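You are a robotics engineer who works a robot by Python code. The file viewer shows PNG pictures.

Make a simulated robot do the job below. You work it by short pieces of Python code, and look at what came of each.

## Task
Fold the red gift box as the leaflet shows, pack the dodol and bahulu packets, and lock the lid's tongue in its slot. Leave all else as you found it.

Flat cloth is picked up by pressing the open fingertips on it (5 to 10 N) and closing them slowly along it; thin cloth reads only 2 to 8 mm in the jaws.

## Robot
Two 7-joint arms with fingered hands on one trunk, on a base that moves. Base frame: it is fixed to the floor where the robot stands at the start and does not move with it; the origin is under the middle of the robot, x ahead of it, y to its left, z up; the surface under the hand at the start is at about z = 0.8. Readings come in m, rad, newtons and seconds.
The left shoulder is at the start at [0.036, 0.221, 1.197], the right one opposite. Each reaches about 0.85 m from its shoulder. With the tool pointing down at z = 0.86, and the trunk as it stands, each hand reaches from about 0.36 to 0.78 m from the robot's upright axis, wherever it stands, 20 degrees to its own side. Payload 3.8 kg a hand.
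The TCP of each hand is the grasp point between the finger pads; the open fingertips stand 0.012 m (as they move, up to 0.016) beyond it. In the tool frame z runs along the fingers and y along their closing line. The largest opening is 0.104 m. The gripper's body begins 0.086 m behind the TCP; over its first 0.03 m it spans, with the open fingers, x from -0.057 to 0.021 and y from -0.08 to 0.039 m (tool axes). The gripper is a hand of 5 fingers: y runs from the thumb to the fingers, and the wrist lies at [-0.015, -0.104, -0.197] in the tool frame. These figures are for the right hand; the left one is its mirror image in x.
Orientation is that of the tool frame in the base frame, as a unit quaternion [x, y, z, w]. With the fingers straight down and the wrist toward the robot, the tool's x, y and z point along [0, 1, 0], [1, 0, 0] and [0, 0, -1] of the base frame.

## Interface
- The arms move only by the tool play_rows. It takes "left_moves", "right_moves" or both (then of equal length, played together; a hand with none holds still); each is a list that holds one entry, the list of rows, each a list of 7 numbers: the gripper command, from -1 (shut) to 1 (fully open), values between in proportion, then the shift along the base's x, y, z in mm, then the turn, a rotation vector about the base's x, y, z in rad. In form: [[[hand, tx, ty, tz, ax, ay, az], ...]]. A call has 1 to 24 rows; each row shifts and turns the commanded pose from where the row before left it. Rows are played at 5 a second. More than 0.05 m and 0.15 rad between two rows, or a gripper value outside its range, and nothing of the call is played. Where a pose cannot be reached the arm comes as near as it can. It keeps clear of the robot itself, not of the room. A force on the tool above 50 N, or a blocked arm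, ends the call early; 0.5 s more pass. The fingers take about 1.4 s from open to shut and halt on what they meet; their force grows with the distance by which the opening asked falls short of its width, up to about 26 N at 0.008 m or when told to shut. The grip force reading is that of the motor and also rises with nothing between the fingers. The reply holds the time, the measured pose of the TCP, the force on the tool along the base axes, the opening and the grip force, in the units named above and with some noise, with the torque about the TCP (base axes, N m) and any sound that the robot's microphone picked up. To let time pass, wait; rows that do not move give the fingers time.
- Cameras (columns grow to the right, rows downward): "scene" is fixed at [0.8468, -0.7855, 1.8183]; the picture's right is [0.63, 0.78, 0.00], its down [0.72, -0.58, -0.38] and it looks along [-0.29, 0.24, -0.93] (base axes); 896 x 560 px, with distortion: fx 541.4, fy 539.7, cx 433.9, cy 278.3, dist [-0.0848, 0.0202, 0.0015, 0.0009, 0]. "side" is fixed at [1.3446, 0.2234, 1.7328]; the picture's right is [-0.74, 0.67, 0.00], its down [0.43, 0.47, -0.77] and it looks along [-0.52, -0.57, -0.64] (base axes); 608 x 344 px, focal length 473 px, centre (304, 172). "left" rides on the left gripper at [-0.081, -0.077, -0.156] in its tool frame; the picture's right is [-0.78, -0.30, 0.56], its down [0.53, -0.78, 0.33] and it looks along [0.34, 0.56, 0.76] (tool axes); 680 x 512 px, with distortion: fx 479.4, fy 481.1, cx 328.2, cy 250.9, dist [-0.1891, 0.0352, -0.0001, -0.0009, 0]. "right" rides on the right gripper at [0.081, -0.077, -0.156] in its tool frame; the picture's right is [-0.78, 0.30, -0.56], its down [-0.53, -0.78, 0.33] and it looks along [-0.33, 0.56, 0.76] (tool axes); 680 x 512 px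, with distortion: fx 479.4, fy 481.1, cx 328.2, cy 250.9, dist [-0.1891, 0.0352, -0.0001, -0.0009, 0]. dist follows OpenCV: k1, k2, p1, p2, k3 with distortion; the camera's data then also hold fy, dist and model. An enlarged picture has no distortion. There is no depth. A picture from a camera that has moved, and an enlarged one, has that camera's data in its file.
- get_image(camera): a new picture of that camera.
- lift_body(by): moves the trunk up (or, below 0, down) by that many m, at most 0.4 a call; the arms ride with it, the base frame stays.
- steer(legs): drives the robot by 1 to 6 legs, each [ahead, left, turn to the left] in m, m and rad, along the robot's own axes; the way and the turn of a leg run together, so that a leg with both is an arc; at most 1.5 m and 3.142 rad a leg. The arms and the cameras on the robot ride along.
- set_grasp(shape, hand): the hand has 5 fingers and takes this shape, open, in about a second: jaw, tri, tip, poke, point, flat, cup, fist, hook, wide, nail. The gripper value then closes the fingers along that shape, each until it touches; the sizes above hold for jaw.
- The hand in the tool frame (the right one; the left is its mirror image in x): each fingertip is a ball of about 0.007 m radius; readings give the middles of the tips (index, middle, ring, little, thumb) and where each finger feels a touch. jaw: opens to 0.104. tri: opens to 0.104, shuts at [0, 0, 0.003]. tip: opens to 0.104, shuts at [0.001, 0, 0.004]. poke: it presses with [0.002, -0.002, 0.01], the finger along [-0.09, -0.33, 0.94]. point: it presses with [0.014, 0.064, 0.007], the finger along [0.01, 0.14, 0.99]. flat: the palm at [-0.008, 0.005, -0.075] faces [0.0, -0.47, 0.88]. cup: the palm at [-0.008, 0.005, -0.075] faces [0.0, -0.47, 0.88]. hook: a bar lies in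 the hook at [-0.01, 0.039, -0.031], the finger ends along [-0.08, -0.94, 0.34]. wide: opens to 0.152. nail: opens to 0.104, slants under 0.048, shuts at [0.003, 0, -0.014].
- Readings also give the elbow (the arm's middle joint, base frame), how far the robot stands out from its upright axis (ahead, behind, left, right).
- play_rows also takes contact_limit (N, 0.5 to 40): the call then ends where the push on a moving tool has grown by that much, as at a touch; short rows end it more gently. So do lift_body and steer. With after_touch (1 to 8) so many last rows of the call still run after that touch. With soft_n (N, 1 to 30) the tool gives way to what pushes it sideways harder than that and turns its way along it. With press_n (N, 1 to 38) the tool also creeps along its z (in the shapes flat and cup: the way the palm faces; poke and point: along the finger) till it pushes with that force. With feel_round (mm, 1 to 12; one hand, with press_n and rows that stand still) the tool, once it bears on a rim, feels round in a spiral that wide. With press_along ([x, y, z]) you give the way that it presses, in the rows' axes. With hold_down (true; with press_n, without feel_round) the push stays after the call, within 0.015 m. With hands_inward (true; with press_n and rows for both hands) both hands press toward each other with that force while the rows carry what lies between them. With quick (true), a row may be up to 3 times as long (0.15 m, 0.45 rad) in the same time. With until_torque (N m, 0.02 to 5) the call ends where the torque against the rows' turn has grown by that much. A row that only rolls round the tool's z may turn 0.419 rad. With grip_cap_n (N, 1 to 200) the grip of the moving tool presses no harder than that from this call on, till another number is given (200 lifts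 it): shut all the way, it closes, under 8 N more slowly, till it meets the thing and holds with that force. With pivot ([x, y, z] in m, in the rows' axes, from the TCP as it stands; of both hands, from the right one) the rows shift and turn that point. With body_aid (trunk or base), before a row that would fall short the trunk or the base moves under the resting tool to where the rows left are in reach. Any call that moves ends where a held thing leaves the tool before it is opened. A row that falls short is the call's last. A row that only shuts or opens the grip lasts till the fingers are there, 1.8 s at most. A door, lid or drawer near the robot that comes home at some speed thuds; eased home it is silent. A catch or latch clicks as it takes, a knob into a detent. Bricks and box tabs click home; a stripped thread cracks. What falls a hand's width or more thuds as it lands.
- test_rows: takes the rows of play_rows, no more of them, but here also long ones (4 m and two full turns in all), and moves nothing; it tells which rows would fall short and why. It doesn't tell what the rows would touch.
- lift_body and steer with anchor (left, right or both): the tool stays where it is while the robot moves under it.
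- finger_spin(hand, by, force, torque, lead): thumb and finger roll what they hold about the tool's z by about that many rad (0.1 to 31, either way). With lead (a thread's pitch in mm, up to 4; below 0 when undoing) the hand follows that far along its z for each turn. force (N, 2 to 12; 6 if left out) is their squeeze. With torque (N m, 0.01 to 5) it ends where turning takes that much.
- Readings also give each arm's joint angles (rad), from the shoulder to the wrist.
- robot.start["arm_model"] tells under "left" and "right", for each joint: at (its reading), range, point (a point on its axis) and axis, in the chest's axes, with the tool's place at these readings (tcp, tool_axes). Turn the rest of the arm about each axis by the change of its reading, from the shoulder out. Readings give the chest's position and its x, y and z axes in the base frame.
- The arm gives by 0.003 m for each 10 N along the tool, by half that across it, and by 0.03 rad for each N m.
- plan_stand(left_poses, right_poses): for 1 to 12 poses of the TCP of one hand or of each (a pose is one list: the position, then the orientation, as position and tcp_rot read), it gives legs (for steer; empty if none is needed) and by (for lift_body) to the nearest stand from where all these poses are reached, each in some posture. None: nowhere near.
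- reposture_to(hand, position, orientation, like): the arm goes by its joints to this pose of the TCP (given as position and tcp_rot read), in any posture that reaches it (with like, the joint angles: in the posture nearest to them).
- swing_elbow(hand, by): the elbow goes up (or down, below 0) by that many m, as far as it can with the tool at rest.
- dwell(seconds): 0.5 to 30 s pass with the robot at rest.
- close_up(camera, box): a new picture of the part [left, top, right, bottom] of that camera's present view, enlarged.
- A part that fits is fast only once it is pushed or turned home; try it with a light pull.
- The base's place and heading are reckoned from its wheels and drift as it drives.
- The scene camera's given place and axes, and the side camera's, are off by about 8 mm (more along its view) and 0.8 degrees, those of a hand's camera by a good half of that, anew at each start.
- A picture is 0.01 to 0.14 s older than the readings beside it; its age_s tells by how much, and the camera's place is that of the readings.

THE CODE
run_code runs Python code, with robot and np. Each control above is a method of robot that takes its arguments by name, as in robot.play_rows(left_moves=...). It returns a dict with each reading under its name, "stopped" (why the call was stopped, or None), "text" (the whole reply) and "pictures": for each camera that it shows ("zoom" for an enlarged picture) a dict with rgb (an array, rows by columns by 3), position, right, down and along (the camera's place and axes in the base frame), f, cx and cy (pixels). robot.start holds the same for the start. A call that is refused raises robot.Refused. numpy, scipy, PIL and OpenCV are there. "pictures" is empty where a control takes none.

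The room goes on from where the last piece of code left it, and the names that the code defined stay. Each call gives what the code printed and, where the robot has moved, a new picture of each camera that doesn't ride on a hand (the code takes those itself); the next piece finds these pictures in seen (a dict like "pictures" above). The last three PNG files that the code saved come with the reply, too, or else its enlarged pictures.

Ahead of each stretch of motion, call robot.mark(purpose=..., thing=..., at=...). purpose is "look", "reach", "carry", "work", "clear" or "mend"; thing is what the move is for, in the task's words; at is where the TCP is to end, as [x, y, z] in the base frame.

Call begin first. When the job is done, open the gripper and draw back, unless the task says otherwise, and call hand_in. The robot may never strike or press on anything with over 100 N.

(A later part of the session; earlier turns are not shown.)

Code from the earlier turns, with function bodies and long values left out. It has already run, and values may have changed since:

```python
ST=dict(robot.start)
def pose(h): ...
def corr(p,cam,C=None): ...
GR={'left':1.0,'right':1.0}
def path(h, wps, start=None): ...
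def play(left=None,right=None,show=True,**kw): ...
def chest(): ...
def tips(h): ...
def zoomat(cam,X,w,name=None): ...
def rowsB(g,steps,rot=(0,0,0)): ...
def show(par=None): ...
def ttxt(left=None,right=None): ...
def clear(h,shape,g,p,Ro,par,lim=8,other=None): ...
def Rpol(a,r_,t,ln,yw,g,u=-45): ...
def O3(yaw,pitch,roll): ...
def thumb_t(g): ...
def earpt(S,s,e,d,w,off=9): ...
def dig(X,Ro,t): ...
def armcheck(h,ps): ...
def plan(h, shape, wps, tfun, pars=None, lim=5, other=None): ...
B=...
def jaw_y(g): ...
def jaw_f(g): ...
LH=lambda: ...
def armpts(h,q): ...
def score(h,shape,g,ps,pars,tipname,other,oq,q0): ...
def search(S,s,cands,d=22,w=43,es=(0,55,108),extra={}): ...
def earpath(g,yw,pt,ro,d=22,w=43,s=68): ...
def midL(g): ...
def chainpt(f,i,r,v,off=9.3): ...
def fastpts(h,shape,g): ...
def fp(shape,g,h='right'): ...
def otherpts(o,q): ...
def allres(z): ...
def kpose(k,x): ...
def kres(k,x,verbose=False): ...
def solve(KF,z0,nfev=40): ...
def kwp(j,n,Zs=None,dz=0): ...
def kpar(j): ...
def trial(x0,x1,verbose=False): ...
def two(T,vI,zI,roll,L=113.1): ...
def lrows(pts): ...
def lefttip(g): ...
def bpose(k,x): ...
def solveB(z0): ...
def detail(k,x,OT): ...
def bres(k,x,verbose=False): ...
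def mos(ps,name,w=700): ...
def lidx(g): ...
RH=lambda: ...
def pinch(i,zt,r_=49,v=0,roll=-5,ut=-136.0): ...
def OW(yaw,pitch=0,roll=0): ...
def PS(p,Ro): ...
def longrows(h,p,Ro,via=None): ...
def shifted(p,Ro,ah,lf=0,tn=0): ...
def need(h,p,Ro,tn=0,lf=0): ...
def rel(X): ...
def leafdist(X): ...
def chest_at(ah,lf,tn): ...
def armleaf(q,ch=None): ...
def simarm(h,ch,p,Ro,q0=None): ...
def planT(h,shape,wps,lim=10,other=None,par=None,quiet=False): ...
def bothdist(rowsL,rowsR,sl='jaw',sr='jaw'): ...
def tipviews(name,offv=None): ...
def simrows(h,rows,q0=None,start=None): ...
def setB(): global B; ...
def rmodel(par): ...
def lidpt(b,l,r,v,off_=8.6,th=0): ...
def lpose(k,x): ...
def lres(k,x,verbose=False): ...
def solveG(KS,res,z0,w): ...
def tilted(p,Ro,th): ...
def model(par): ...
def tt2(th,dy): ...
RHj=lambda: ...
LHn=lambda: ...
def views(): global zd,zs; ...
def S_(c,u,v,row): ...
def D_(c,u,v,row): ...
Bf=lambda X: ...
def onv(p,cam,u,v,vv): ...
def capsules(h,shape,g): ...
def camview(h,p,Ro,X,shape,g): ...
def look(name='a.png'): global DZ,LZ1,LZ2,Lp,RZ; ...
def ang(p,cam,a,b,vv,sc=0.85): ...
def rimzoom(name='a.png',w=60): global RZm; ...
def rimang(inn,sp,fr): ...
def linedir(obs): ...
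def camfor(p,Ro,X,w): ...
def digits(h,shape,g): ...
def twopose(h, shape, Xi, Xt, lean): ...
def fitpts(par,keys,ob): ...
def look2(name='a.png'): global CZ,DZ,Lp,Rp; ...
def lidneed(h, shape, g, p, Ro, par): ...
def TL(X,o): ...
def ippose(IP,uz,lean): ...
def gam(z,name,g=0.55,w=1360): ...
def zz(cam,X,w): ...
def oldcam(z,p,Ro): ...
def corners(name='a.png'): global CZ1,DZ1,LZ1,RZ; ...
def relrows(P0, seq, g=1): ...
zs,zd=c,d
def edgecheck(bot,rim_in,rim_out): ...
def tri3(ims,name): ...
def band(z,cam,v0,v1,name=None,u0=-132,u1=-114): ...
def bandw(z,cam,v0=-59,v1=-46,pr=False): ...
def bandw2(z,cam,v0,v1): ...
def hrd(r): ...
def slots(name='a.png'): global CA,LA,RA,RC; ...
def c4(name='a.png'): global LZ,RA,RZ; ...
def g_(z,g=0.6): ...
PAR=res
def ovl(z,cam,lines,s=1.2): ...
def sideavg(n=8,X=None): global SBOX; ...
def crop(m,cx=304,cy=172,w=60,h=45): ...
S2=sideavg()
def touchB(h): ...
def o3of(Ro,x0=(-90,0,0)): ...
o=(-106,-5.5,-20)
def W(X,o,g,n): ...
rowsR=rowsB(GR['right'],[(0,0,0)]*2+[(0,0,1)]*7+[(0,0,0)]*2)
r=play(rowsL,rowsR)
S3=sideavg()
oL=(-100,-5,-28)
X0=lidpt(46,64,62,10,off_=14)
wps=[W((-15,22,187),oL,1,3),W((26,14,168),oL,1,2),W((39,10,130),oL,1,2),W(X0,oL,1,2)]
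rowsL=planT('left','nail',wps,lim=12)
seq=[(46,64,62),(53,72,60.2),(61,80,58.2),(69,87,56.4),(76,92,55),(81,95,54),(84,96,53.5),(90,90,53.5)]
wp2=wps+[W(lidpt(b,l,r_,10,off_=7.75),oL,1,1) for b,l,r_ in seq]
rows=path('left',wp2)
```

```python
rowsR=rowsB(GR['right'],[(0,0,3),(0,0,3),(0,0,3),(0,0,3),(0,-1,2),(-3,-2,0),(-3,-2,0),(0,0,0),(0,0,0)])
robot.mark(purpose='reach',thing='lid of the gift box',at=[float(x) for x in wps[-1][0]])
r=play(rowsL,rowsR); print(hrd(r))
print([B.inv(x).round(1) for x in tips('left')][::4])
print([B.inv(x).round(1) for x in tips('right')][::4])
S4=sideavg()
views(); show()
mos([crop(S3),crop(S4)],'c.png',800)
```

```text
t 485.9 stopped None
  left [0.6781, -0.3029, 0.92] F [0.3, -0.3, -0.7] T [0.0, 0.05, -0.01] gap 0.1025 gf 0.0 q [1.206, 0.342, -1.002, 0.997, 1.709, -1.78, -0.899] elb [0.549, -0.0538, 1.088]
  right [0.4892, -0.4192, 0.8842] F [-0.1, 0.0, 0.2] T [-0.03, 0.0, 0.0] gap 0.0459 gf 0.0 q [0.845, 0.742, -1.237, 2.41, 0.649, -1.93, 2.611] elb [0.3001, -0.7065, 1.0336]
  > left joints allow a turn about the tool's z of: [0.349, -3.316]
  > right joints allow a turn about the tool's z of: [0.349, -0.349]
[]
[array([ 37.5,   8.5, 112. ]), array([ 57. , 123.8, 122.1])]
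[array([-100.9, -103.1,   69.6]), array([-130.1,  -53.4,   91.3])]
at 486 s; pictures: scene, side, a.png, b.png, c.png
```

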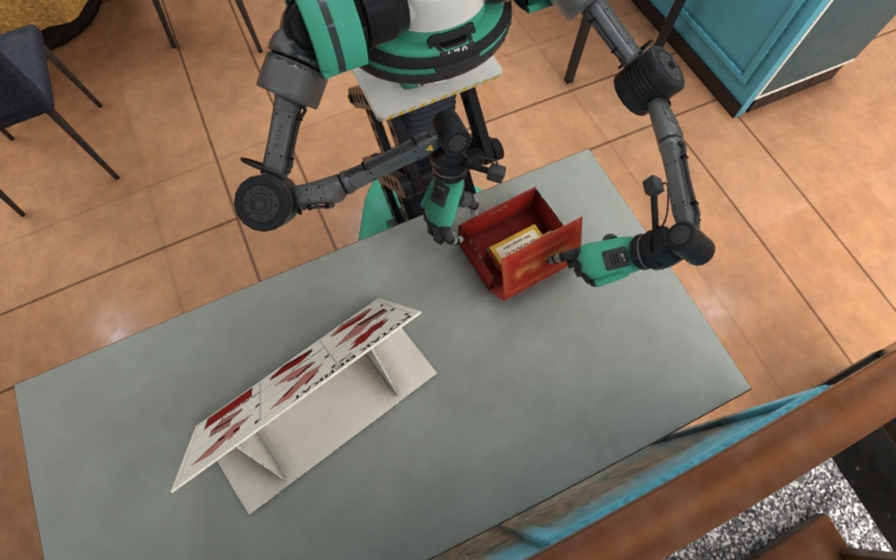

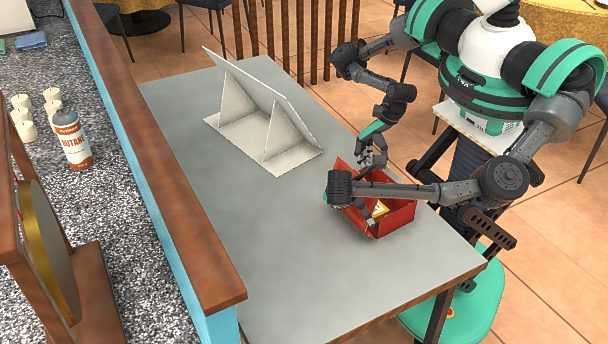

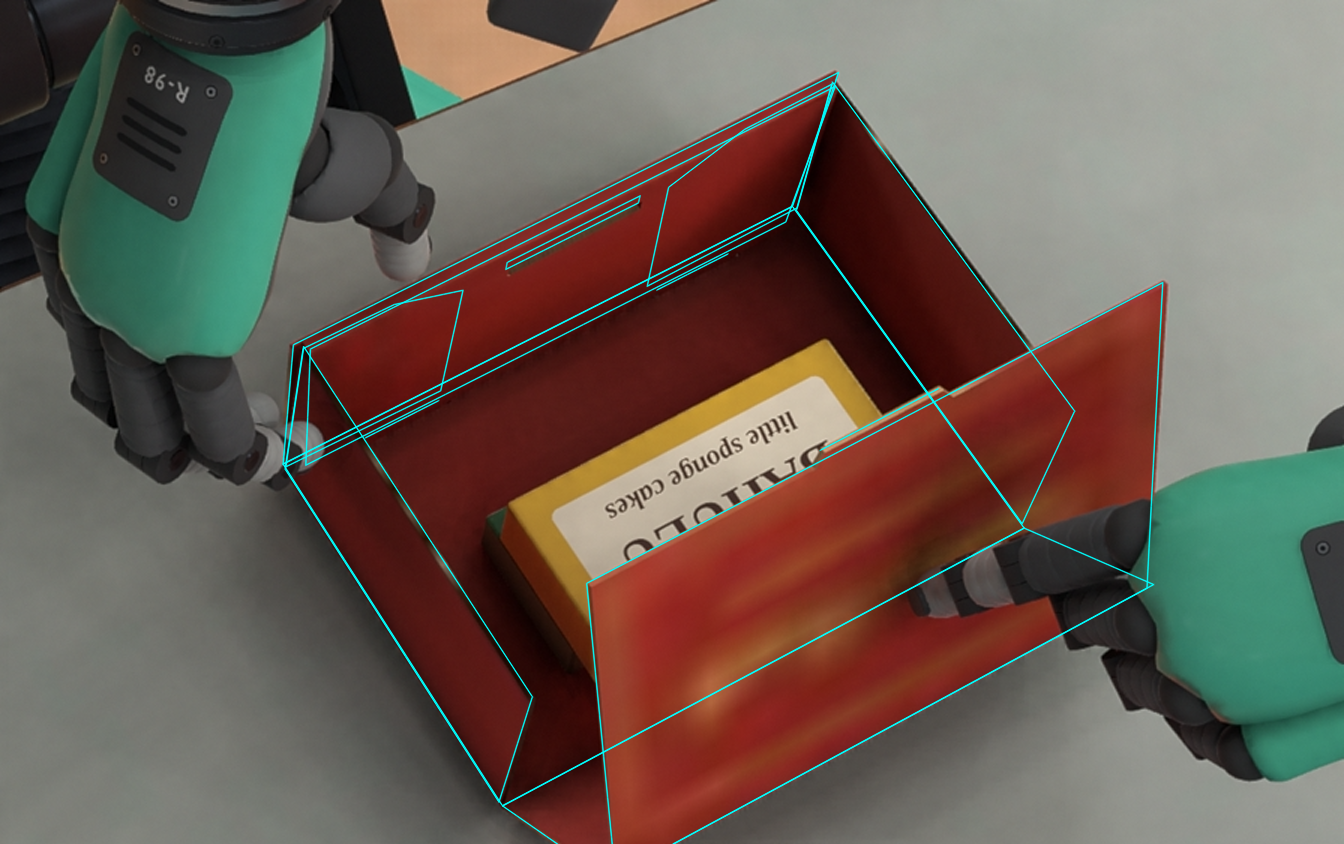

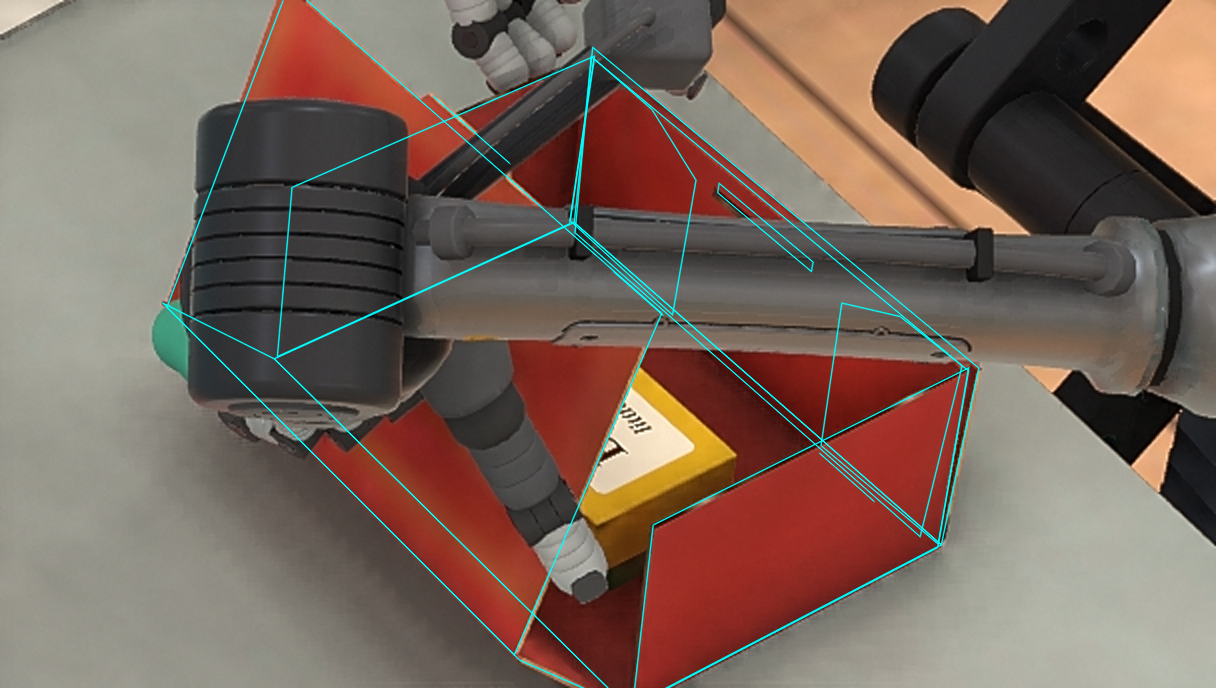

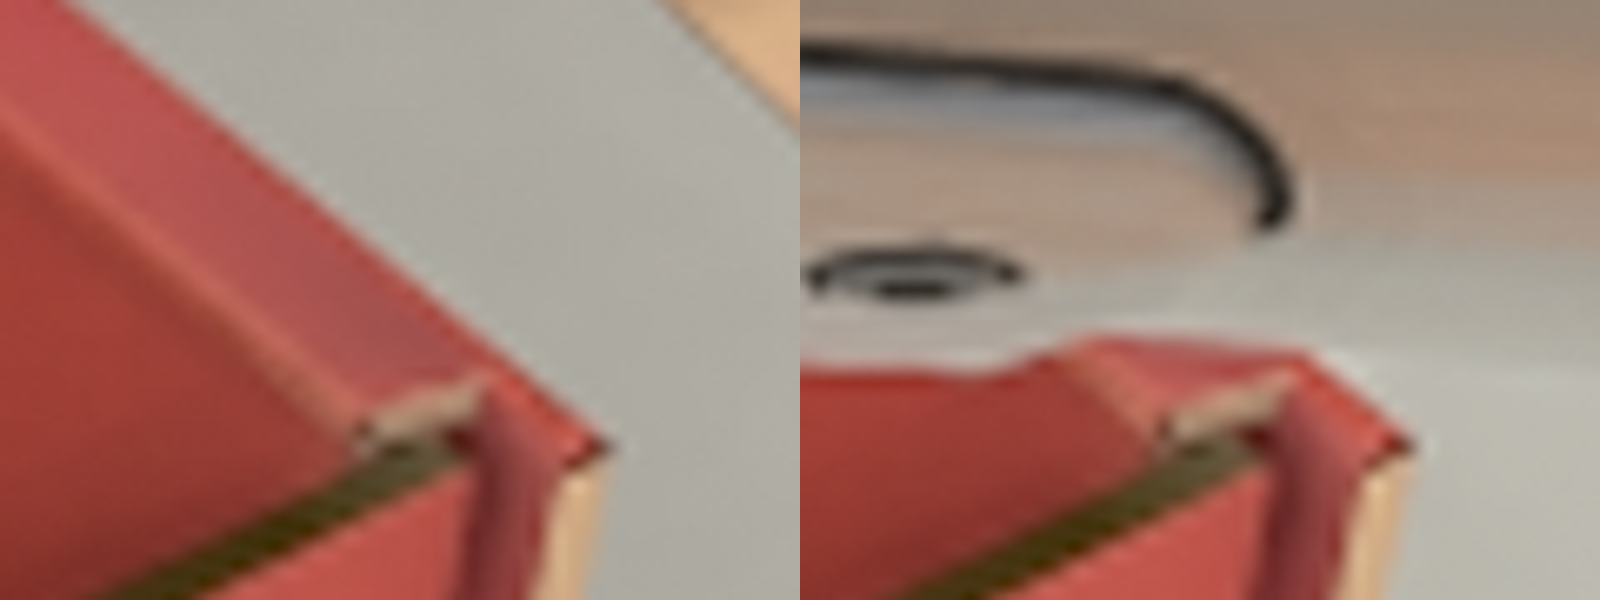

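```python
robot.mark(purpose='work',thing='front wall of the gift box (steady it)',at=[0.491,-0.419,0.876])
r=play(None,rowsB(GR['right'],[(1.5,0,-4),(0,0,-2),(0,0,0),(0,0,0),(0,0,0)]),press_n=8,press_along=[0,0,-1]); print(hrd(r))
print([B.inv(x).round(1) for x in tips('right')][::4])
pR,RR=pose('right')[:2]; t=ST.get('right_touch')
if t and t[4] is not None: print('touch',B.inv(pR+RR.apply(t[4])).round(1))
ok=ST['right_contact_force'][2]>4 and abs(B.inv(tips('right')[4])[2]-84)<3
if ok:
    wps=[W(lidpt(b,l,r_,10,off_=7.75),oL,1,n) for (b,l,r_),n in zip(seq[:5],[1,2,2,2,2])]
    rowsL=planT('left','nail',wps,lim=-5)
    robot.mark(purpose='work',thing='lid of the gift box',at=[float(x) for x in wps[-1][0]])
    r=play(rowsL,None); print(hrd(r))
    print([B.inv(x).round(1) for x in tips('left')][::4])
    PAR.update(b=76,l=92)
views(); show()
```

```text
t 487.4 stopped None
  left [0.6793, -0.3032, 0.9216] F [0.7, -0.4, 0.0] T [-0.02, -0.01, 0.02] gap 0.1025 gf 0.0 q [1.206, 0.342, -1.004, 0.995, 1.709, -1.78, -0.901] elb [0.549, -0.0538, 1.088]
  right [0.4921, -0.4209, 0.8745] F [-1.1, -2.5, 9.9] T [0.29, 0.05, 0.03] gap 0.0479 gf 0.2 q [0.829, 0.752, -1.248, 2.395, 0.625, -1.892, 2.601] elb [0.2989, -0.7118, 1.0307]
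  > left_mean force: [0.2, 0.02, 0.19]
  > right_mean force: [-1.43, -1.37, 7.7]
  > right_touch: [-, -, -, -, [0.0015, -0.0322, 0.0087]]
  > right joints allow a turn about the tool's z of: [0.349, -0.524]
[]
[array([ -97.7, -104.1,   59.7]), array([-127.7,  -53.1,   83.1])]
touch [-125.6  -51.2   77.7]
 row 2 idx0-lid:-6
 row 3 idx0-lid:-6 idx1-lid:-7
 row 4 idx1-lid:-7 idx2-lid:-8
 row 5 idx2-lid:-10 mid1-lid:-6 mid2-lid:-7
 row 6 idx2-lid:-9 mid0-lid:-7 mid1-lid:-8 mid2-lid:-8
 row 7 idx2-lid:-8 mid0-lid:-7 mid2-lid:-9 ring1-lid:-8 ring2-lid:-8
 row 8 mid2-lid:-8 palm-lid:-6 ring0-lid:-9 ring1-lid:-10 ring2-lid:-9
 row 9 mid2-lid:-10 palm-lid:-8 ring0-lid:-8 ring2-lid:-9 thb2-lid:-7
left (9, np.float64(11.0), np.float64(0.005)) every row is in reach
t 489.5 stopped None
  left [0.6049, -0.2878, 0.8906] F [-0.2, -0.7, 0.3] T [-0.01, 0.0, 0.02] gap 0.103 gf 0.0 q [1.019, 0.548, -1.016, 1.438, 1.731, -1.648, -0.744] elb [0.519, 0.0102, 1.0506]
  right [0.491, -0.4197, 0.8727] F [-0.5, 1.1, 6.5] T [0.21, 0.04, 0.06] gap 0.0473 gf 0.1 q [0.829, 0.75, -1.248, 2.395, 0.625, -1.894, 2.602] elb [0.2989, -0.7118, 1.0307]
  > left_touch: [[0.0027, 0.0591, 0.0081], -, -, -, -]
  > right_touch: [-, -, -, -, [0.0017, -0.0318, 0.0088]]
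  > left joints allow a turn about the tool's z of: [1.047, -3.84]
[]
[array([-37.7,  10.4,  82.4]), array([-17.7, 126.3,  92.3])]
at 489 s; pictures: scene, side, a.png, b.png
```

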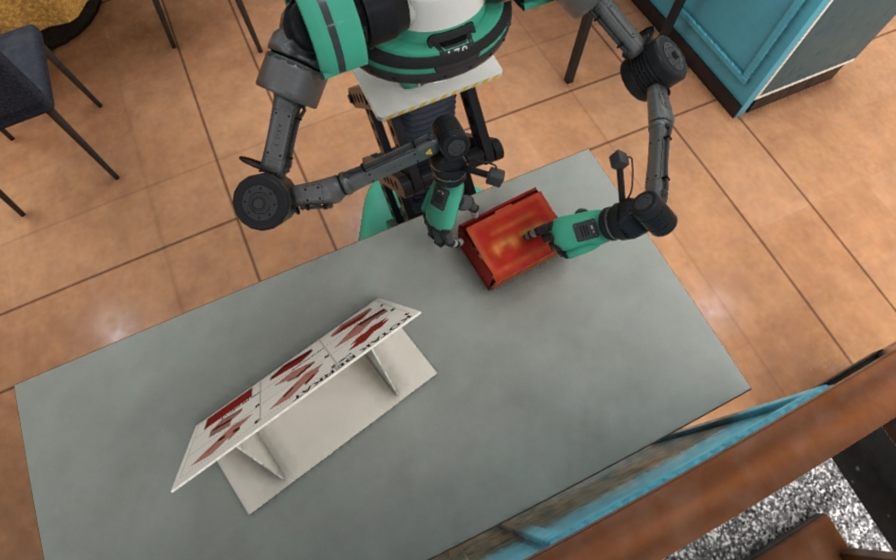

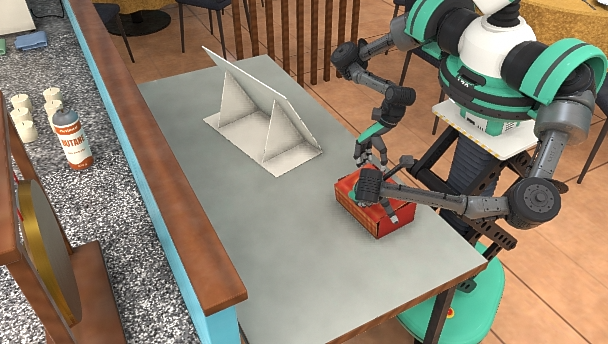

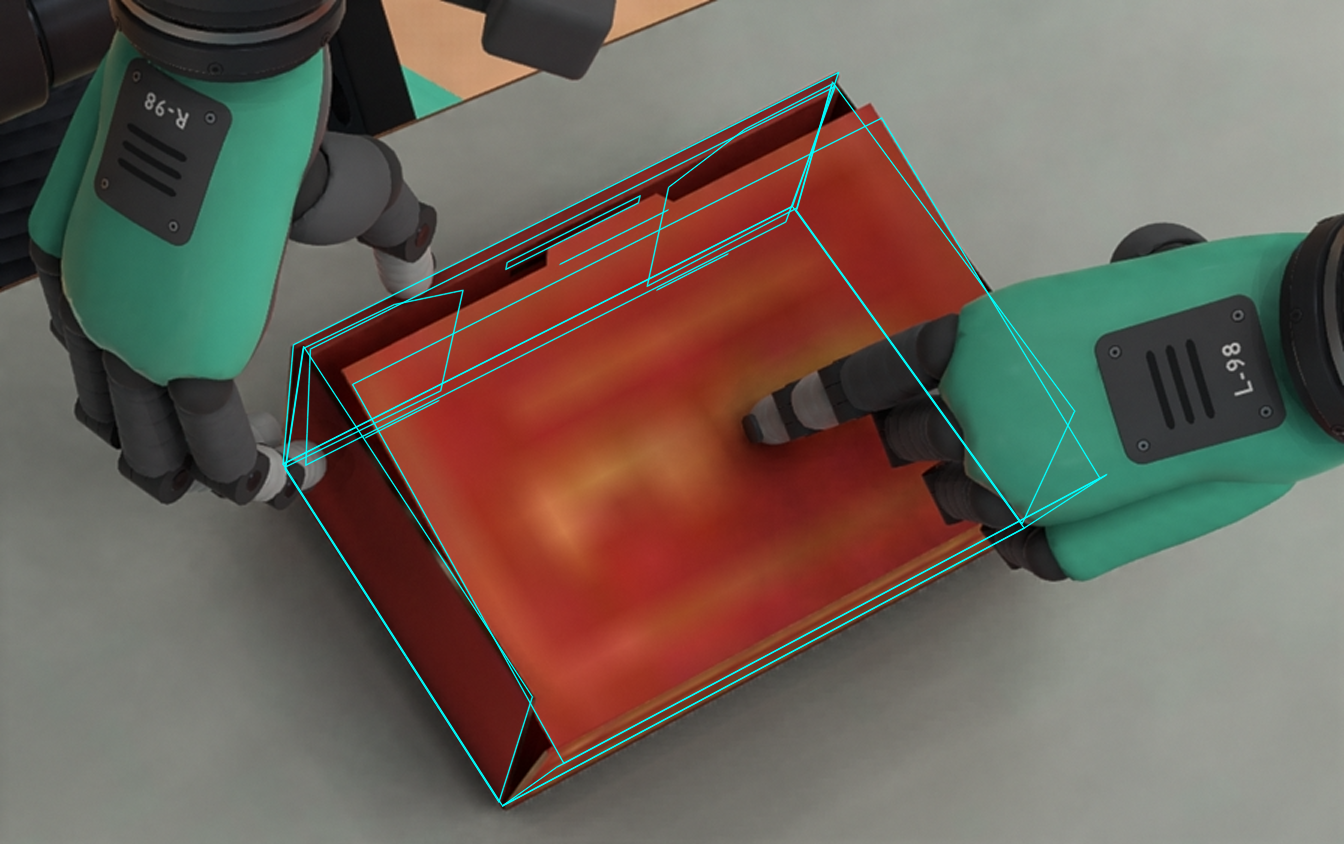

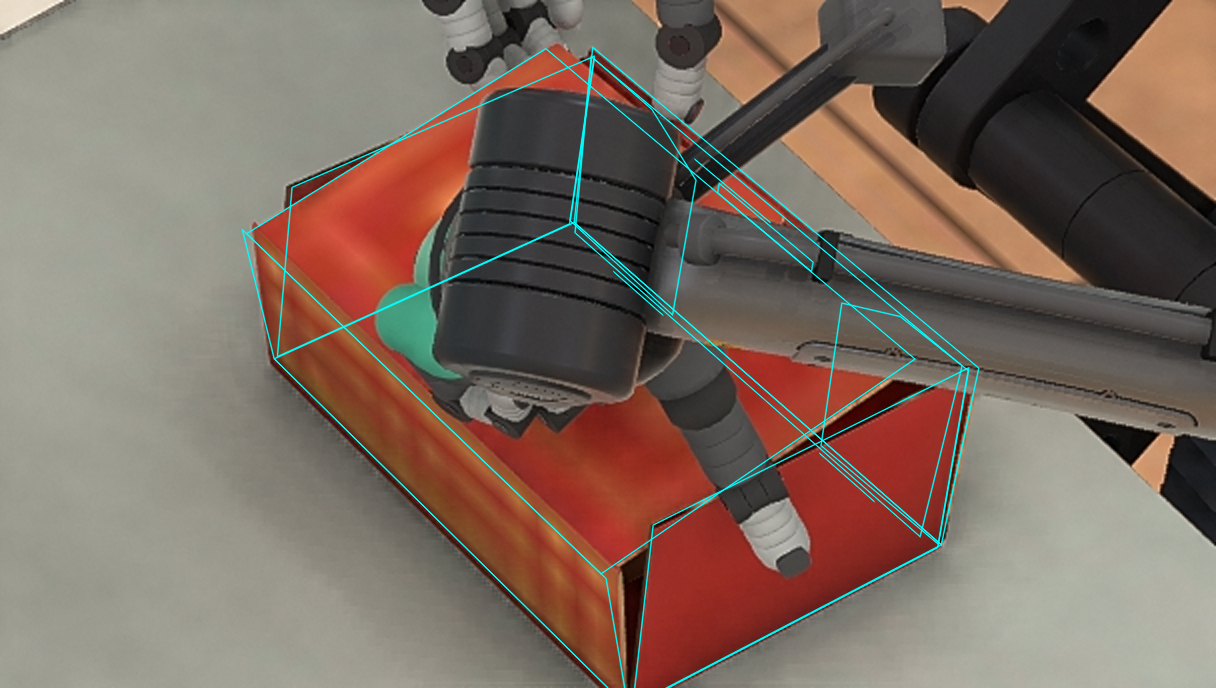

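```python
cs=corr(zs,'scene'); cd=corr(zd,'side')
ob=[(cs,'lidR',342/1.5,371/1.5),(cs,'lidL',871/1.5,104/1.5),(cs,'tongueR',547/1.5,250/1.5),(cs,'tongueL',657/1.5,194/1.5),(cs,'backR',545/1.5,750/1.5),
    (cd,'backR',253/2,223/2),(cd,'backL',622/2,570/2),(cd,'lidR',557/2,45/2)]
res=fitpts(PAR,['b','l'],ob)
def lidstate(b,l,Xi):
    H=lidpt(b,l,0,0,off_=0); T=lidpt(b,l,124,0,off_=0); e=(T-H)/124; n=np.array([e[2],0,-e[0]])
    d=np.array(Xi)-H
    return 'r %.1f off %.1f tip'%(d@e,d@n),T.round(1)
print(lidstate(res['b'],res['l'],B.inv(tips('left')[0])))
a=zz('right',B(-115,-20,72),200); b_=zz('left',B(-115,10,72),240)
c=zoomat('scene',B(-115,0,72),50); d=zoomat('scene',B(-5,-90,66),30)
mos([g_(a),g_(b_),g_(c),g_(d)],'a.png',800)
```

```text
{'b': 80.461, 'l': 88.3711} [-0.2 -0.9 -0.7  0.2  1.   0.1 -0.   1.2  1.1 -0.   0.8 -1.2 -1.4 -0.8
  0.4 -0.7]
('r 51.1 off 7.1 tip', array([-110.6,    0. ,   89.6]))
at 489 s; pictures: a.png
```

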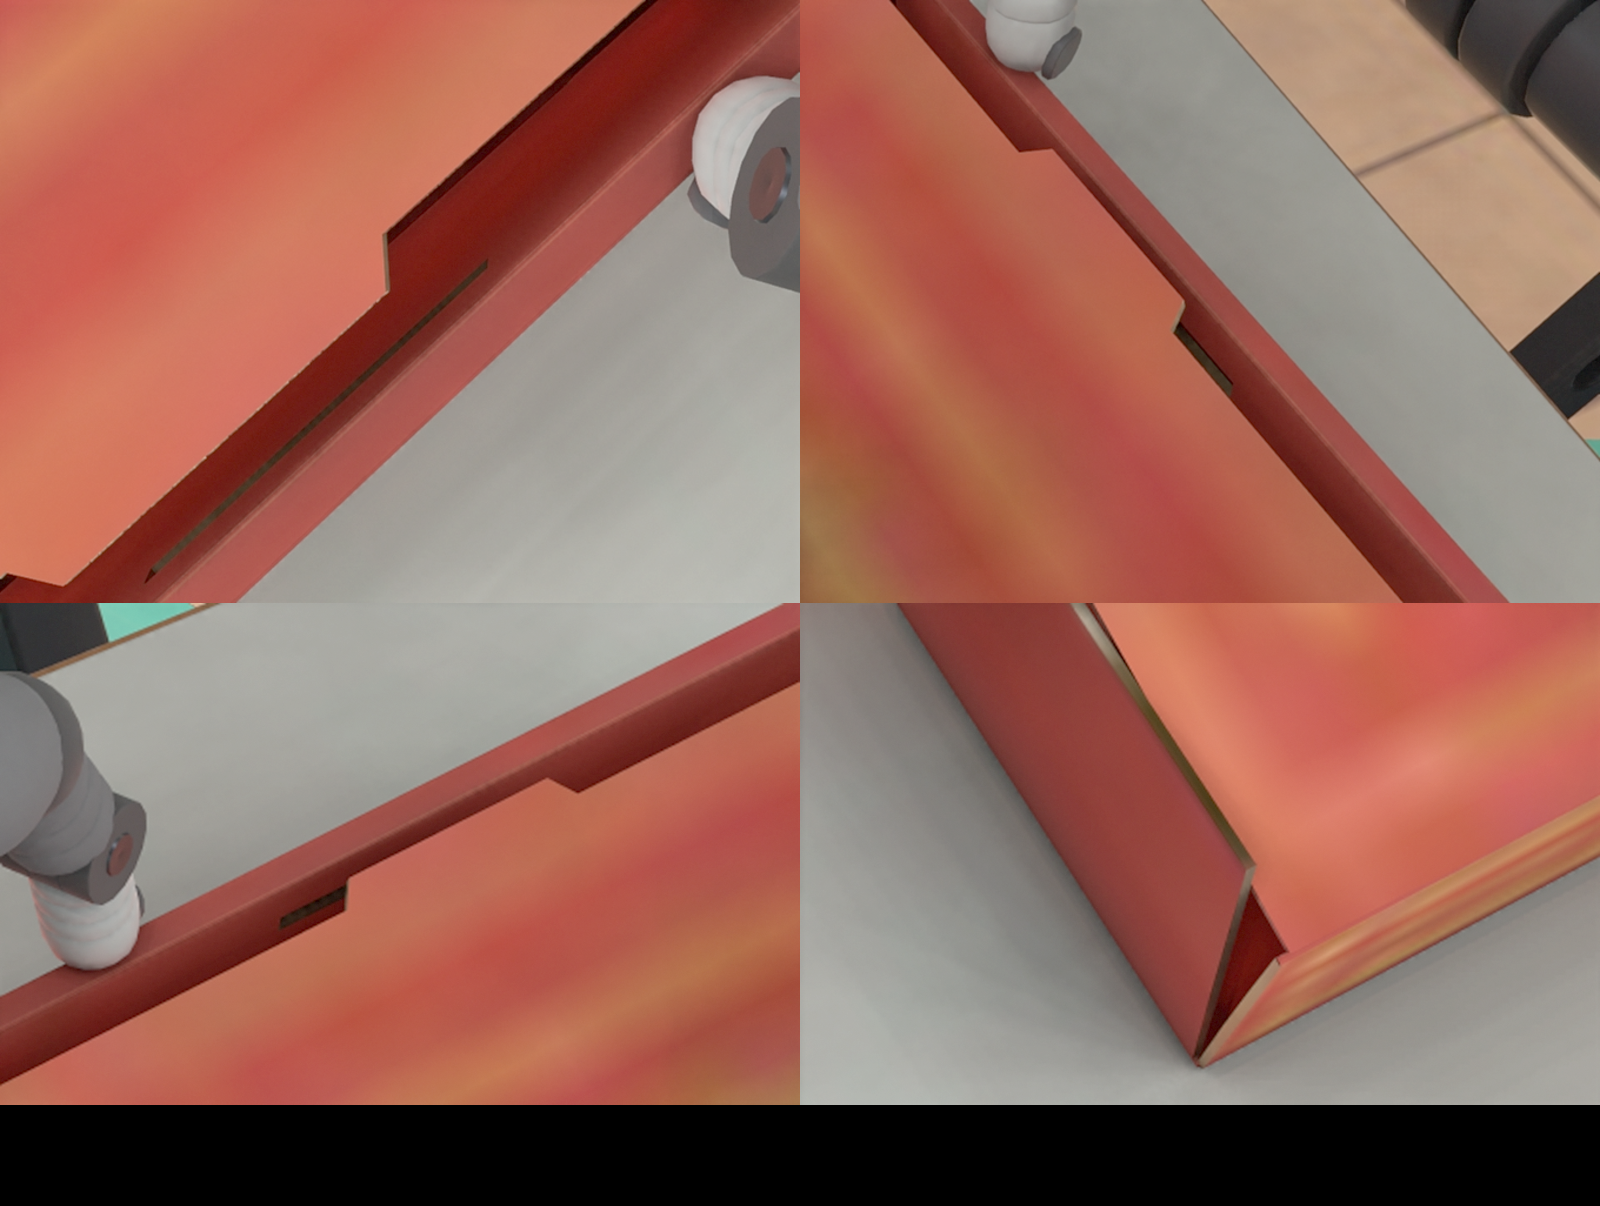

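```python
PAR=res
robot.mark(purpose='work',thing='lid of the gift box',at=[0.598,-0.2866,0.8816])
r=play(rowsB(1,[(-2.5,0,-4),(-2.5,0,-3),(-2,0,-2)]),None); print(hrd(r))
print([B.inv(x).round(1) for x in tips('left')][::4])
def tongue4(name='a.png'):
    global TR,TLf,TS,TB
    TR=zz('right',B(-118,-14,68),150); TLf=zz('left',B(-118,10,68),150)
    TS=zoomat('scene',B(-119,0,68),34); TB=zoomat('scene',B(-5,-90,66),30)
    mos([g_(TR),g_(TLf),g_(TS),g_(TB)],name,800)
tongue4()
```

```text
t 490.3 stopped None
  left [0.5979, -0.2856, 0.8801] F [0.2, 0.3, -0.1] T [-0.05, 0.01, -0.01] gap 0.103 gf 0.1 q [0.995, 0.557, -1.021, 1.456, 1.721, -1.628, -0.745] elb [0.5158, 0.0112, 1.0477]
  right [0.491, -0.4197, 0.8729] F [-0.2, 0.5, 7.4] T [0.28, 0.05, 0.02] gap 0.0467 gf 0.0 q [0.829, 0.75, -1.248, 2.395, 0.625, -1.894, 2.602] elb [0.2989, -0.7118, 1.0307]
  > left_touch: [[0.0027, 0.0578, 0.0079], -, -, -, -]
  > right_touch: [-, -, -, -, [0.0014, -0.032, 0.0104]]
  > left joints allow a turn about the tool's z of: [1.222, -3.84]
[]
[array([-45. ,  11.4,  72. ]), array([-25. , 127.2,  81.8])]
at 490 s; pictures: scene, side, a.png
```

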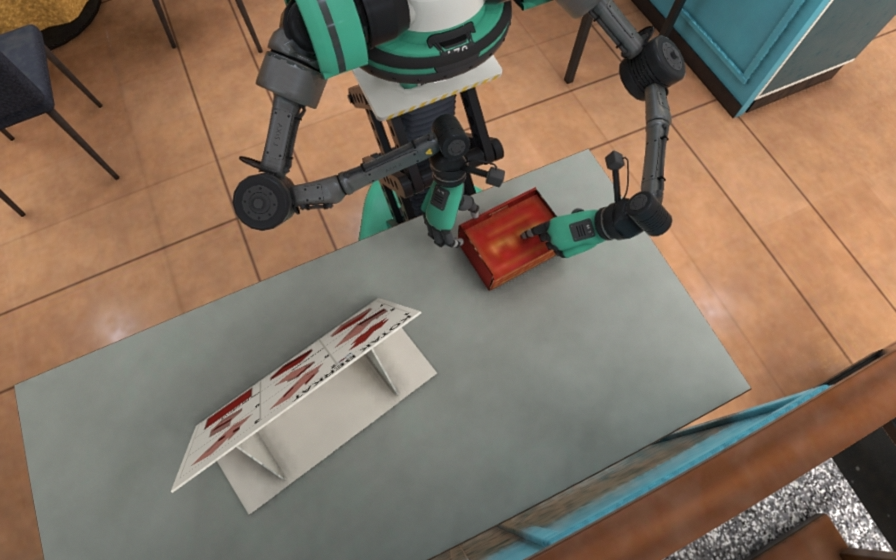

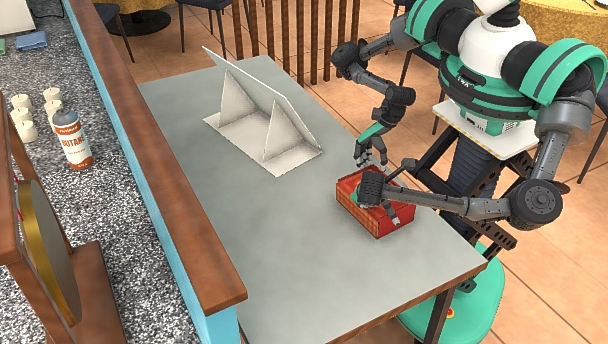

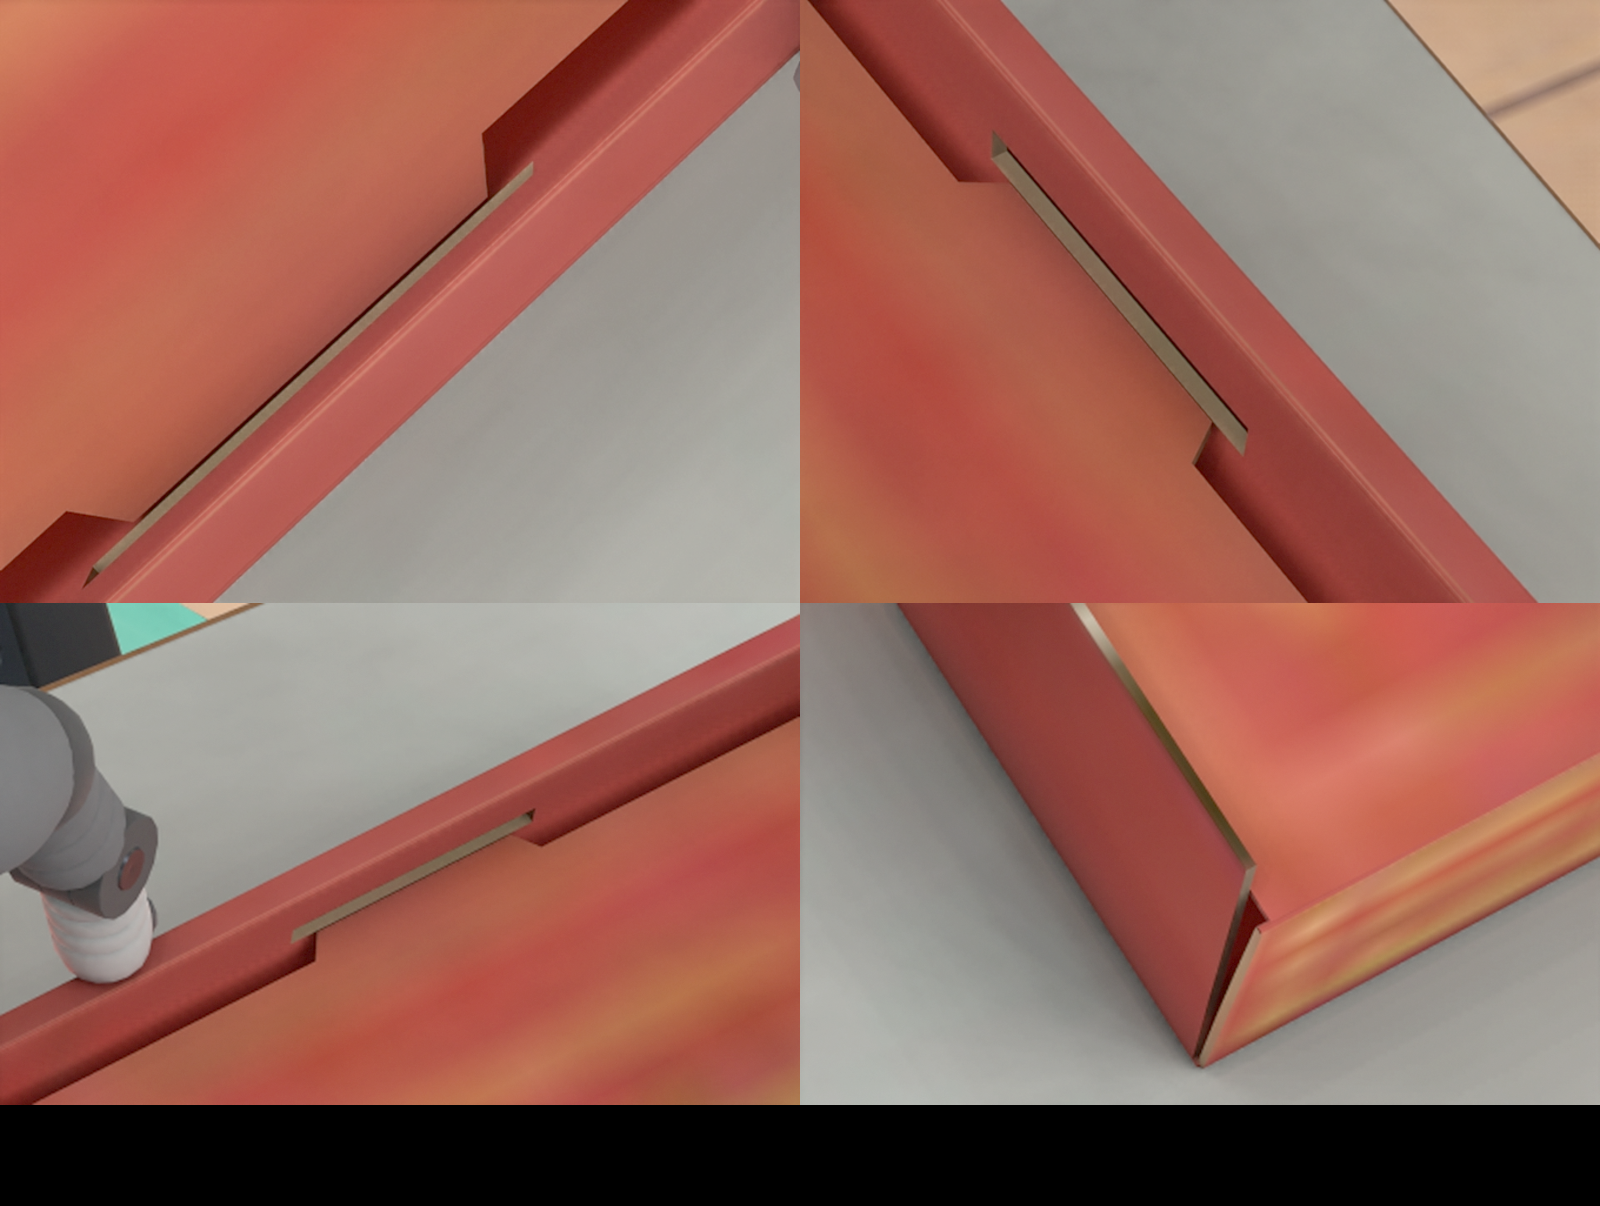

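```python
robot.mark(purpose='work',thing="lid's tongue",at=[0.592,-0.2845,0.881])
r=play(rowsB(1,[(-0.5,0,0.6),(-2,0,0),(-2,0,0),(-1.5,0,0)]),None); print(hrd(r))
print([B.inv(x).round(1) for x in tips('left')][::4])
tongue4()
```

```text
t 491.7 stopped None
  left [0.5925, -0.2869, 0.8817] F [0.0, 0.8, 0.8] T [-0.03, -0.01, 0.01] gap 0.103 gf 0.0 q [0.984, 0.569, -1.019, 1.489, 1.721, -1.623, -0.73] elb [0.5089, 0.0165, 1.0493]
  right [0.491, -0.4194, 0.8725] F [-1.4, 0.9, 8.0] T [0.26, 0.06, 0.03] gap 0.0474 gf 0.1 q [0.829, 0.75, -1.248, 2.395, 0.623, -1.894, 2.602] elb [0.2989, -0.7118, 1.0307]
  > left_touch: [[0.0037, 0.0588, 0.0076], -, -, -, -]
  > right_touch: [-, -, -, -, [0.0028, -0.0323, 0.01]]
  > left joints allow a turn about the tool's z of: [1.396, -4.014]
[]
[array([-49.9,   9.7,  73.6]), array([-30.1, 125. ,  83.4])]
at 492 s; pictures: scene, side, a.png
```

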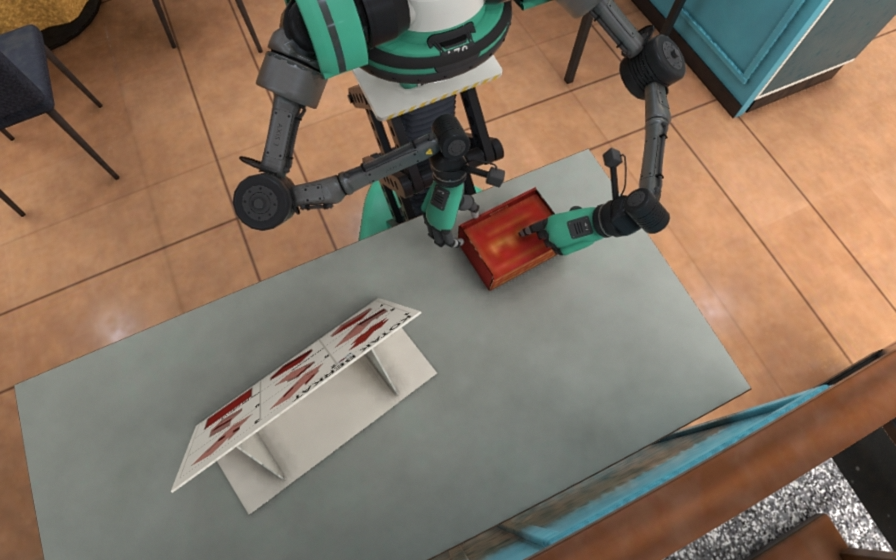

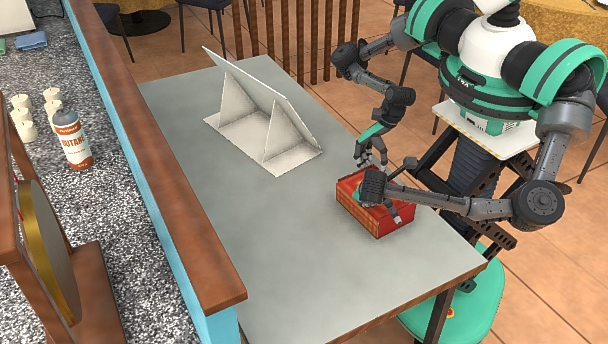

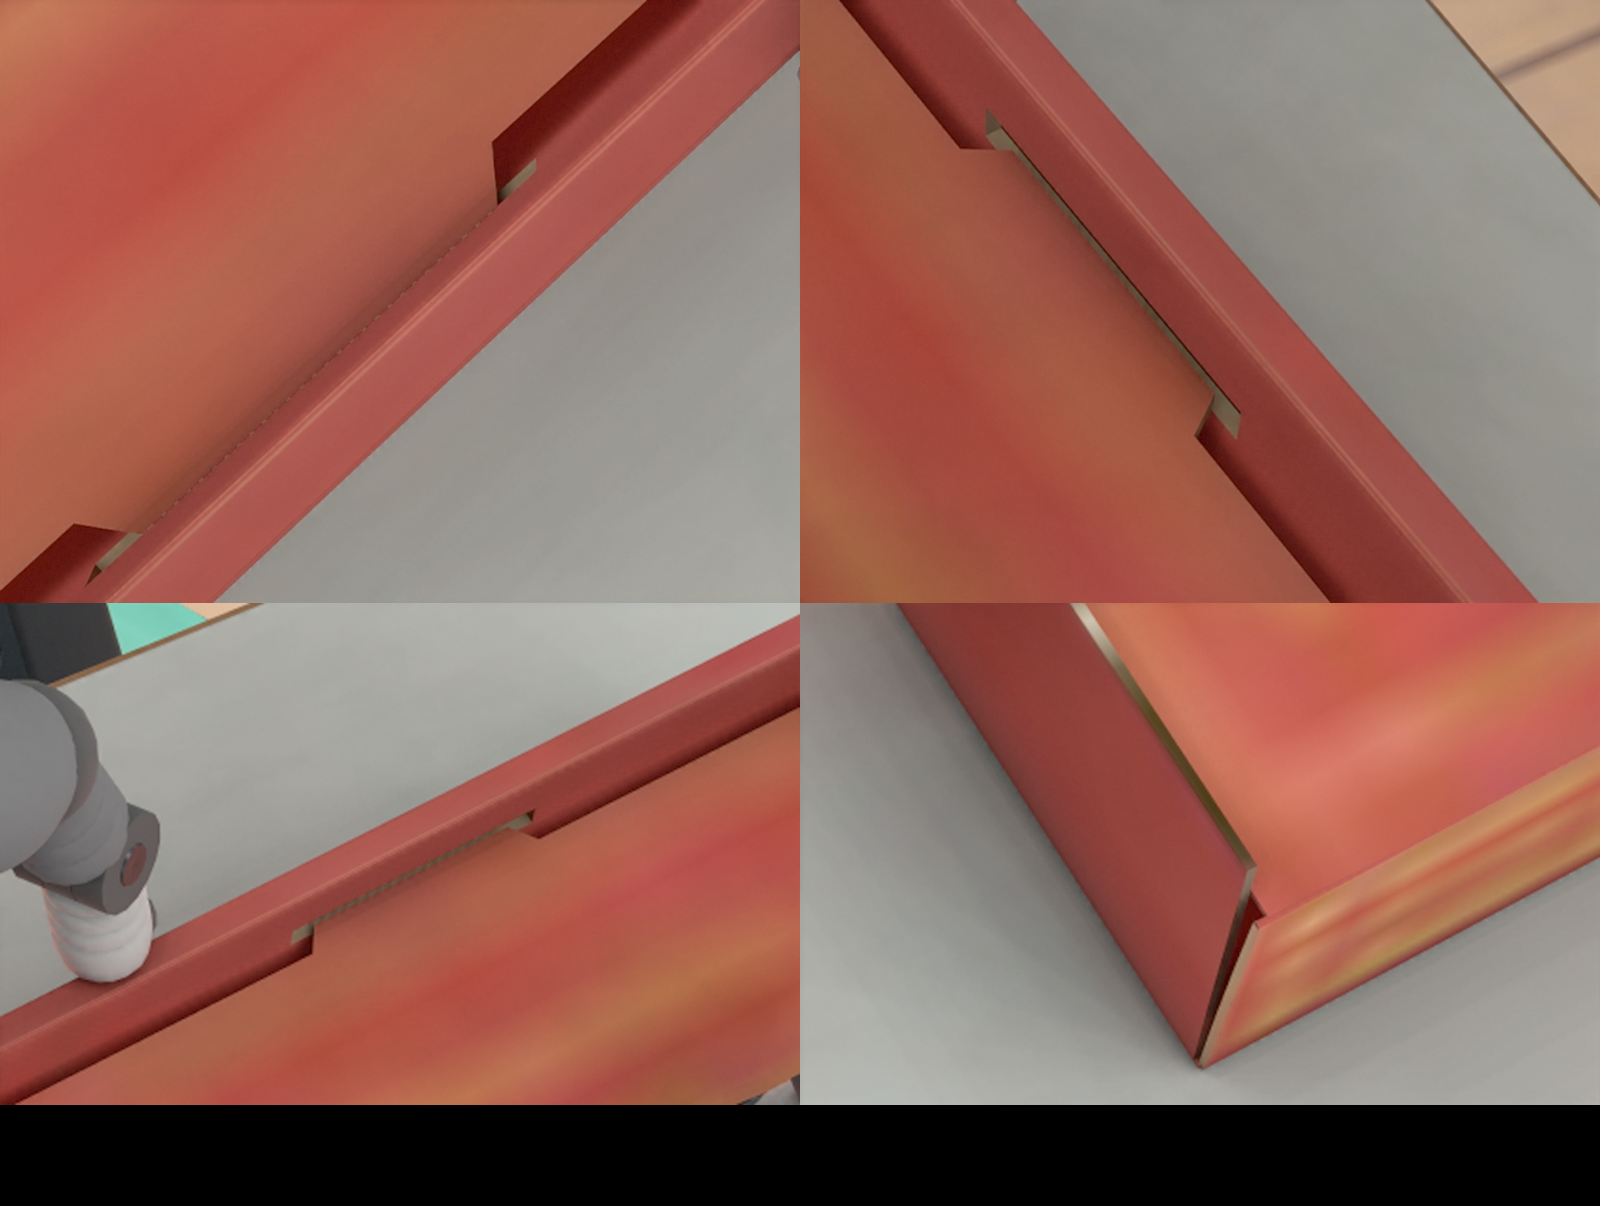

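```python
r=play(rowsB(1,[(-1,0,-0.7),(-1.5,0,-0.8),(-1.5,0,-0.6),(-1.5,0,-0.2),(0,0,0),(0,0,0)]),None); print(hrd(r))
print([B.inv(x).round(1) for x in tips('left')][::4])
tongue4()
```

```text
t 493.3 stopped None
  left [0.5851, -0.2859, 0.8798] F [0.9, 0.2, 4.3] T [-0.18, 0.08, 0.07] gap 0.0973 gf 0.1 q [0.97, 0.581, -1.016, 1.513, 1.723, -1.614, -0.723] elb [0.5108, 0.023, 1.0431]
  right [0.4909, -0.4197, 0.873] F [-1.1, 0.8, 7.7] T [0.28, -0.01, -0.02] gap 0.0464 gf 0.0 q [0.829, 0.752, -1.246, 2.395, 0.625, -1.894, 2.602] elb [0.2989, -0.7118, 1.0307]
  > left_mean force: [0.96, 0.26, 2.73]
  > left_touch: [[0.0041, 0.0633, 0.0059], -, -, -, -]
  > right_mean force: [-1.15, 0.37, 8.54]
  > right_touch: [-, -, -, -, [0.0028, -0.0305, 0.0098]]
  > left joints allow a turn about the tool's z of: [1.571, -4.014]
  > heard: click
['heard: click']
[array([-58.1,   8.7,  72. ]), array([-37.5, 124.8,  81.3])]
at 494 s; pictures: scene, side, a.png
```

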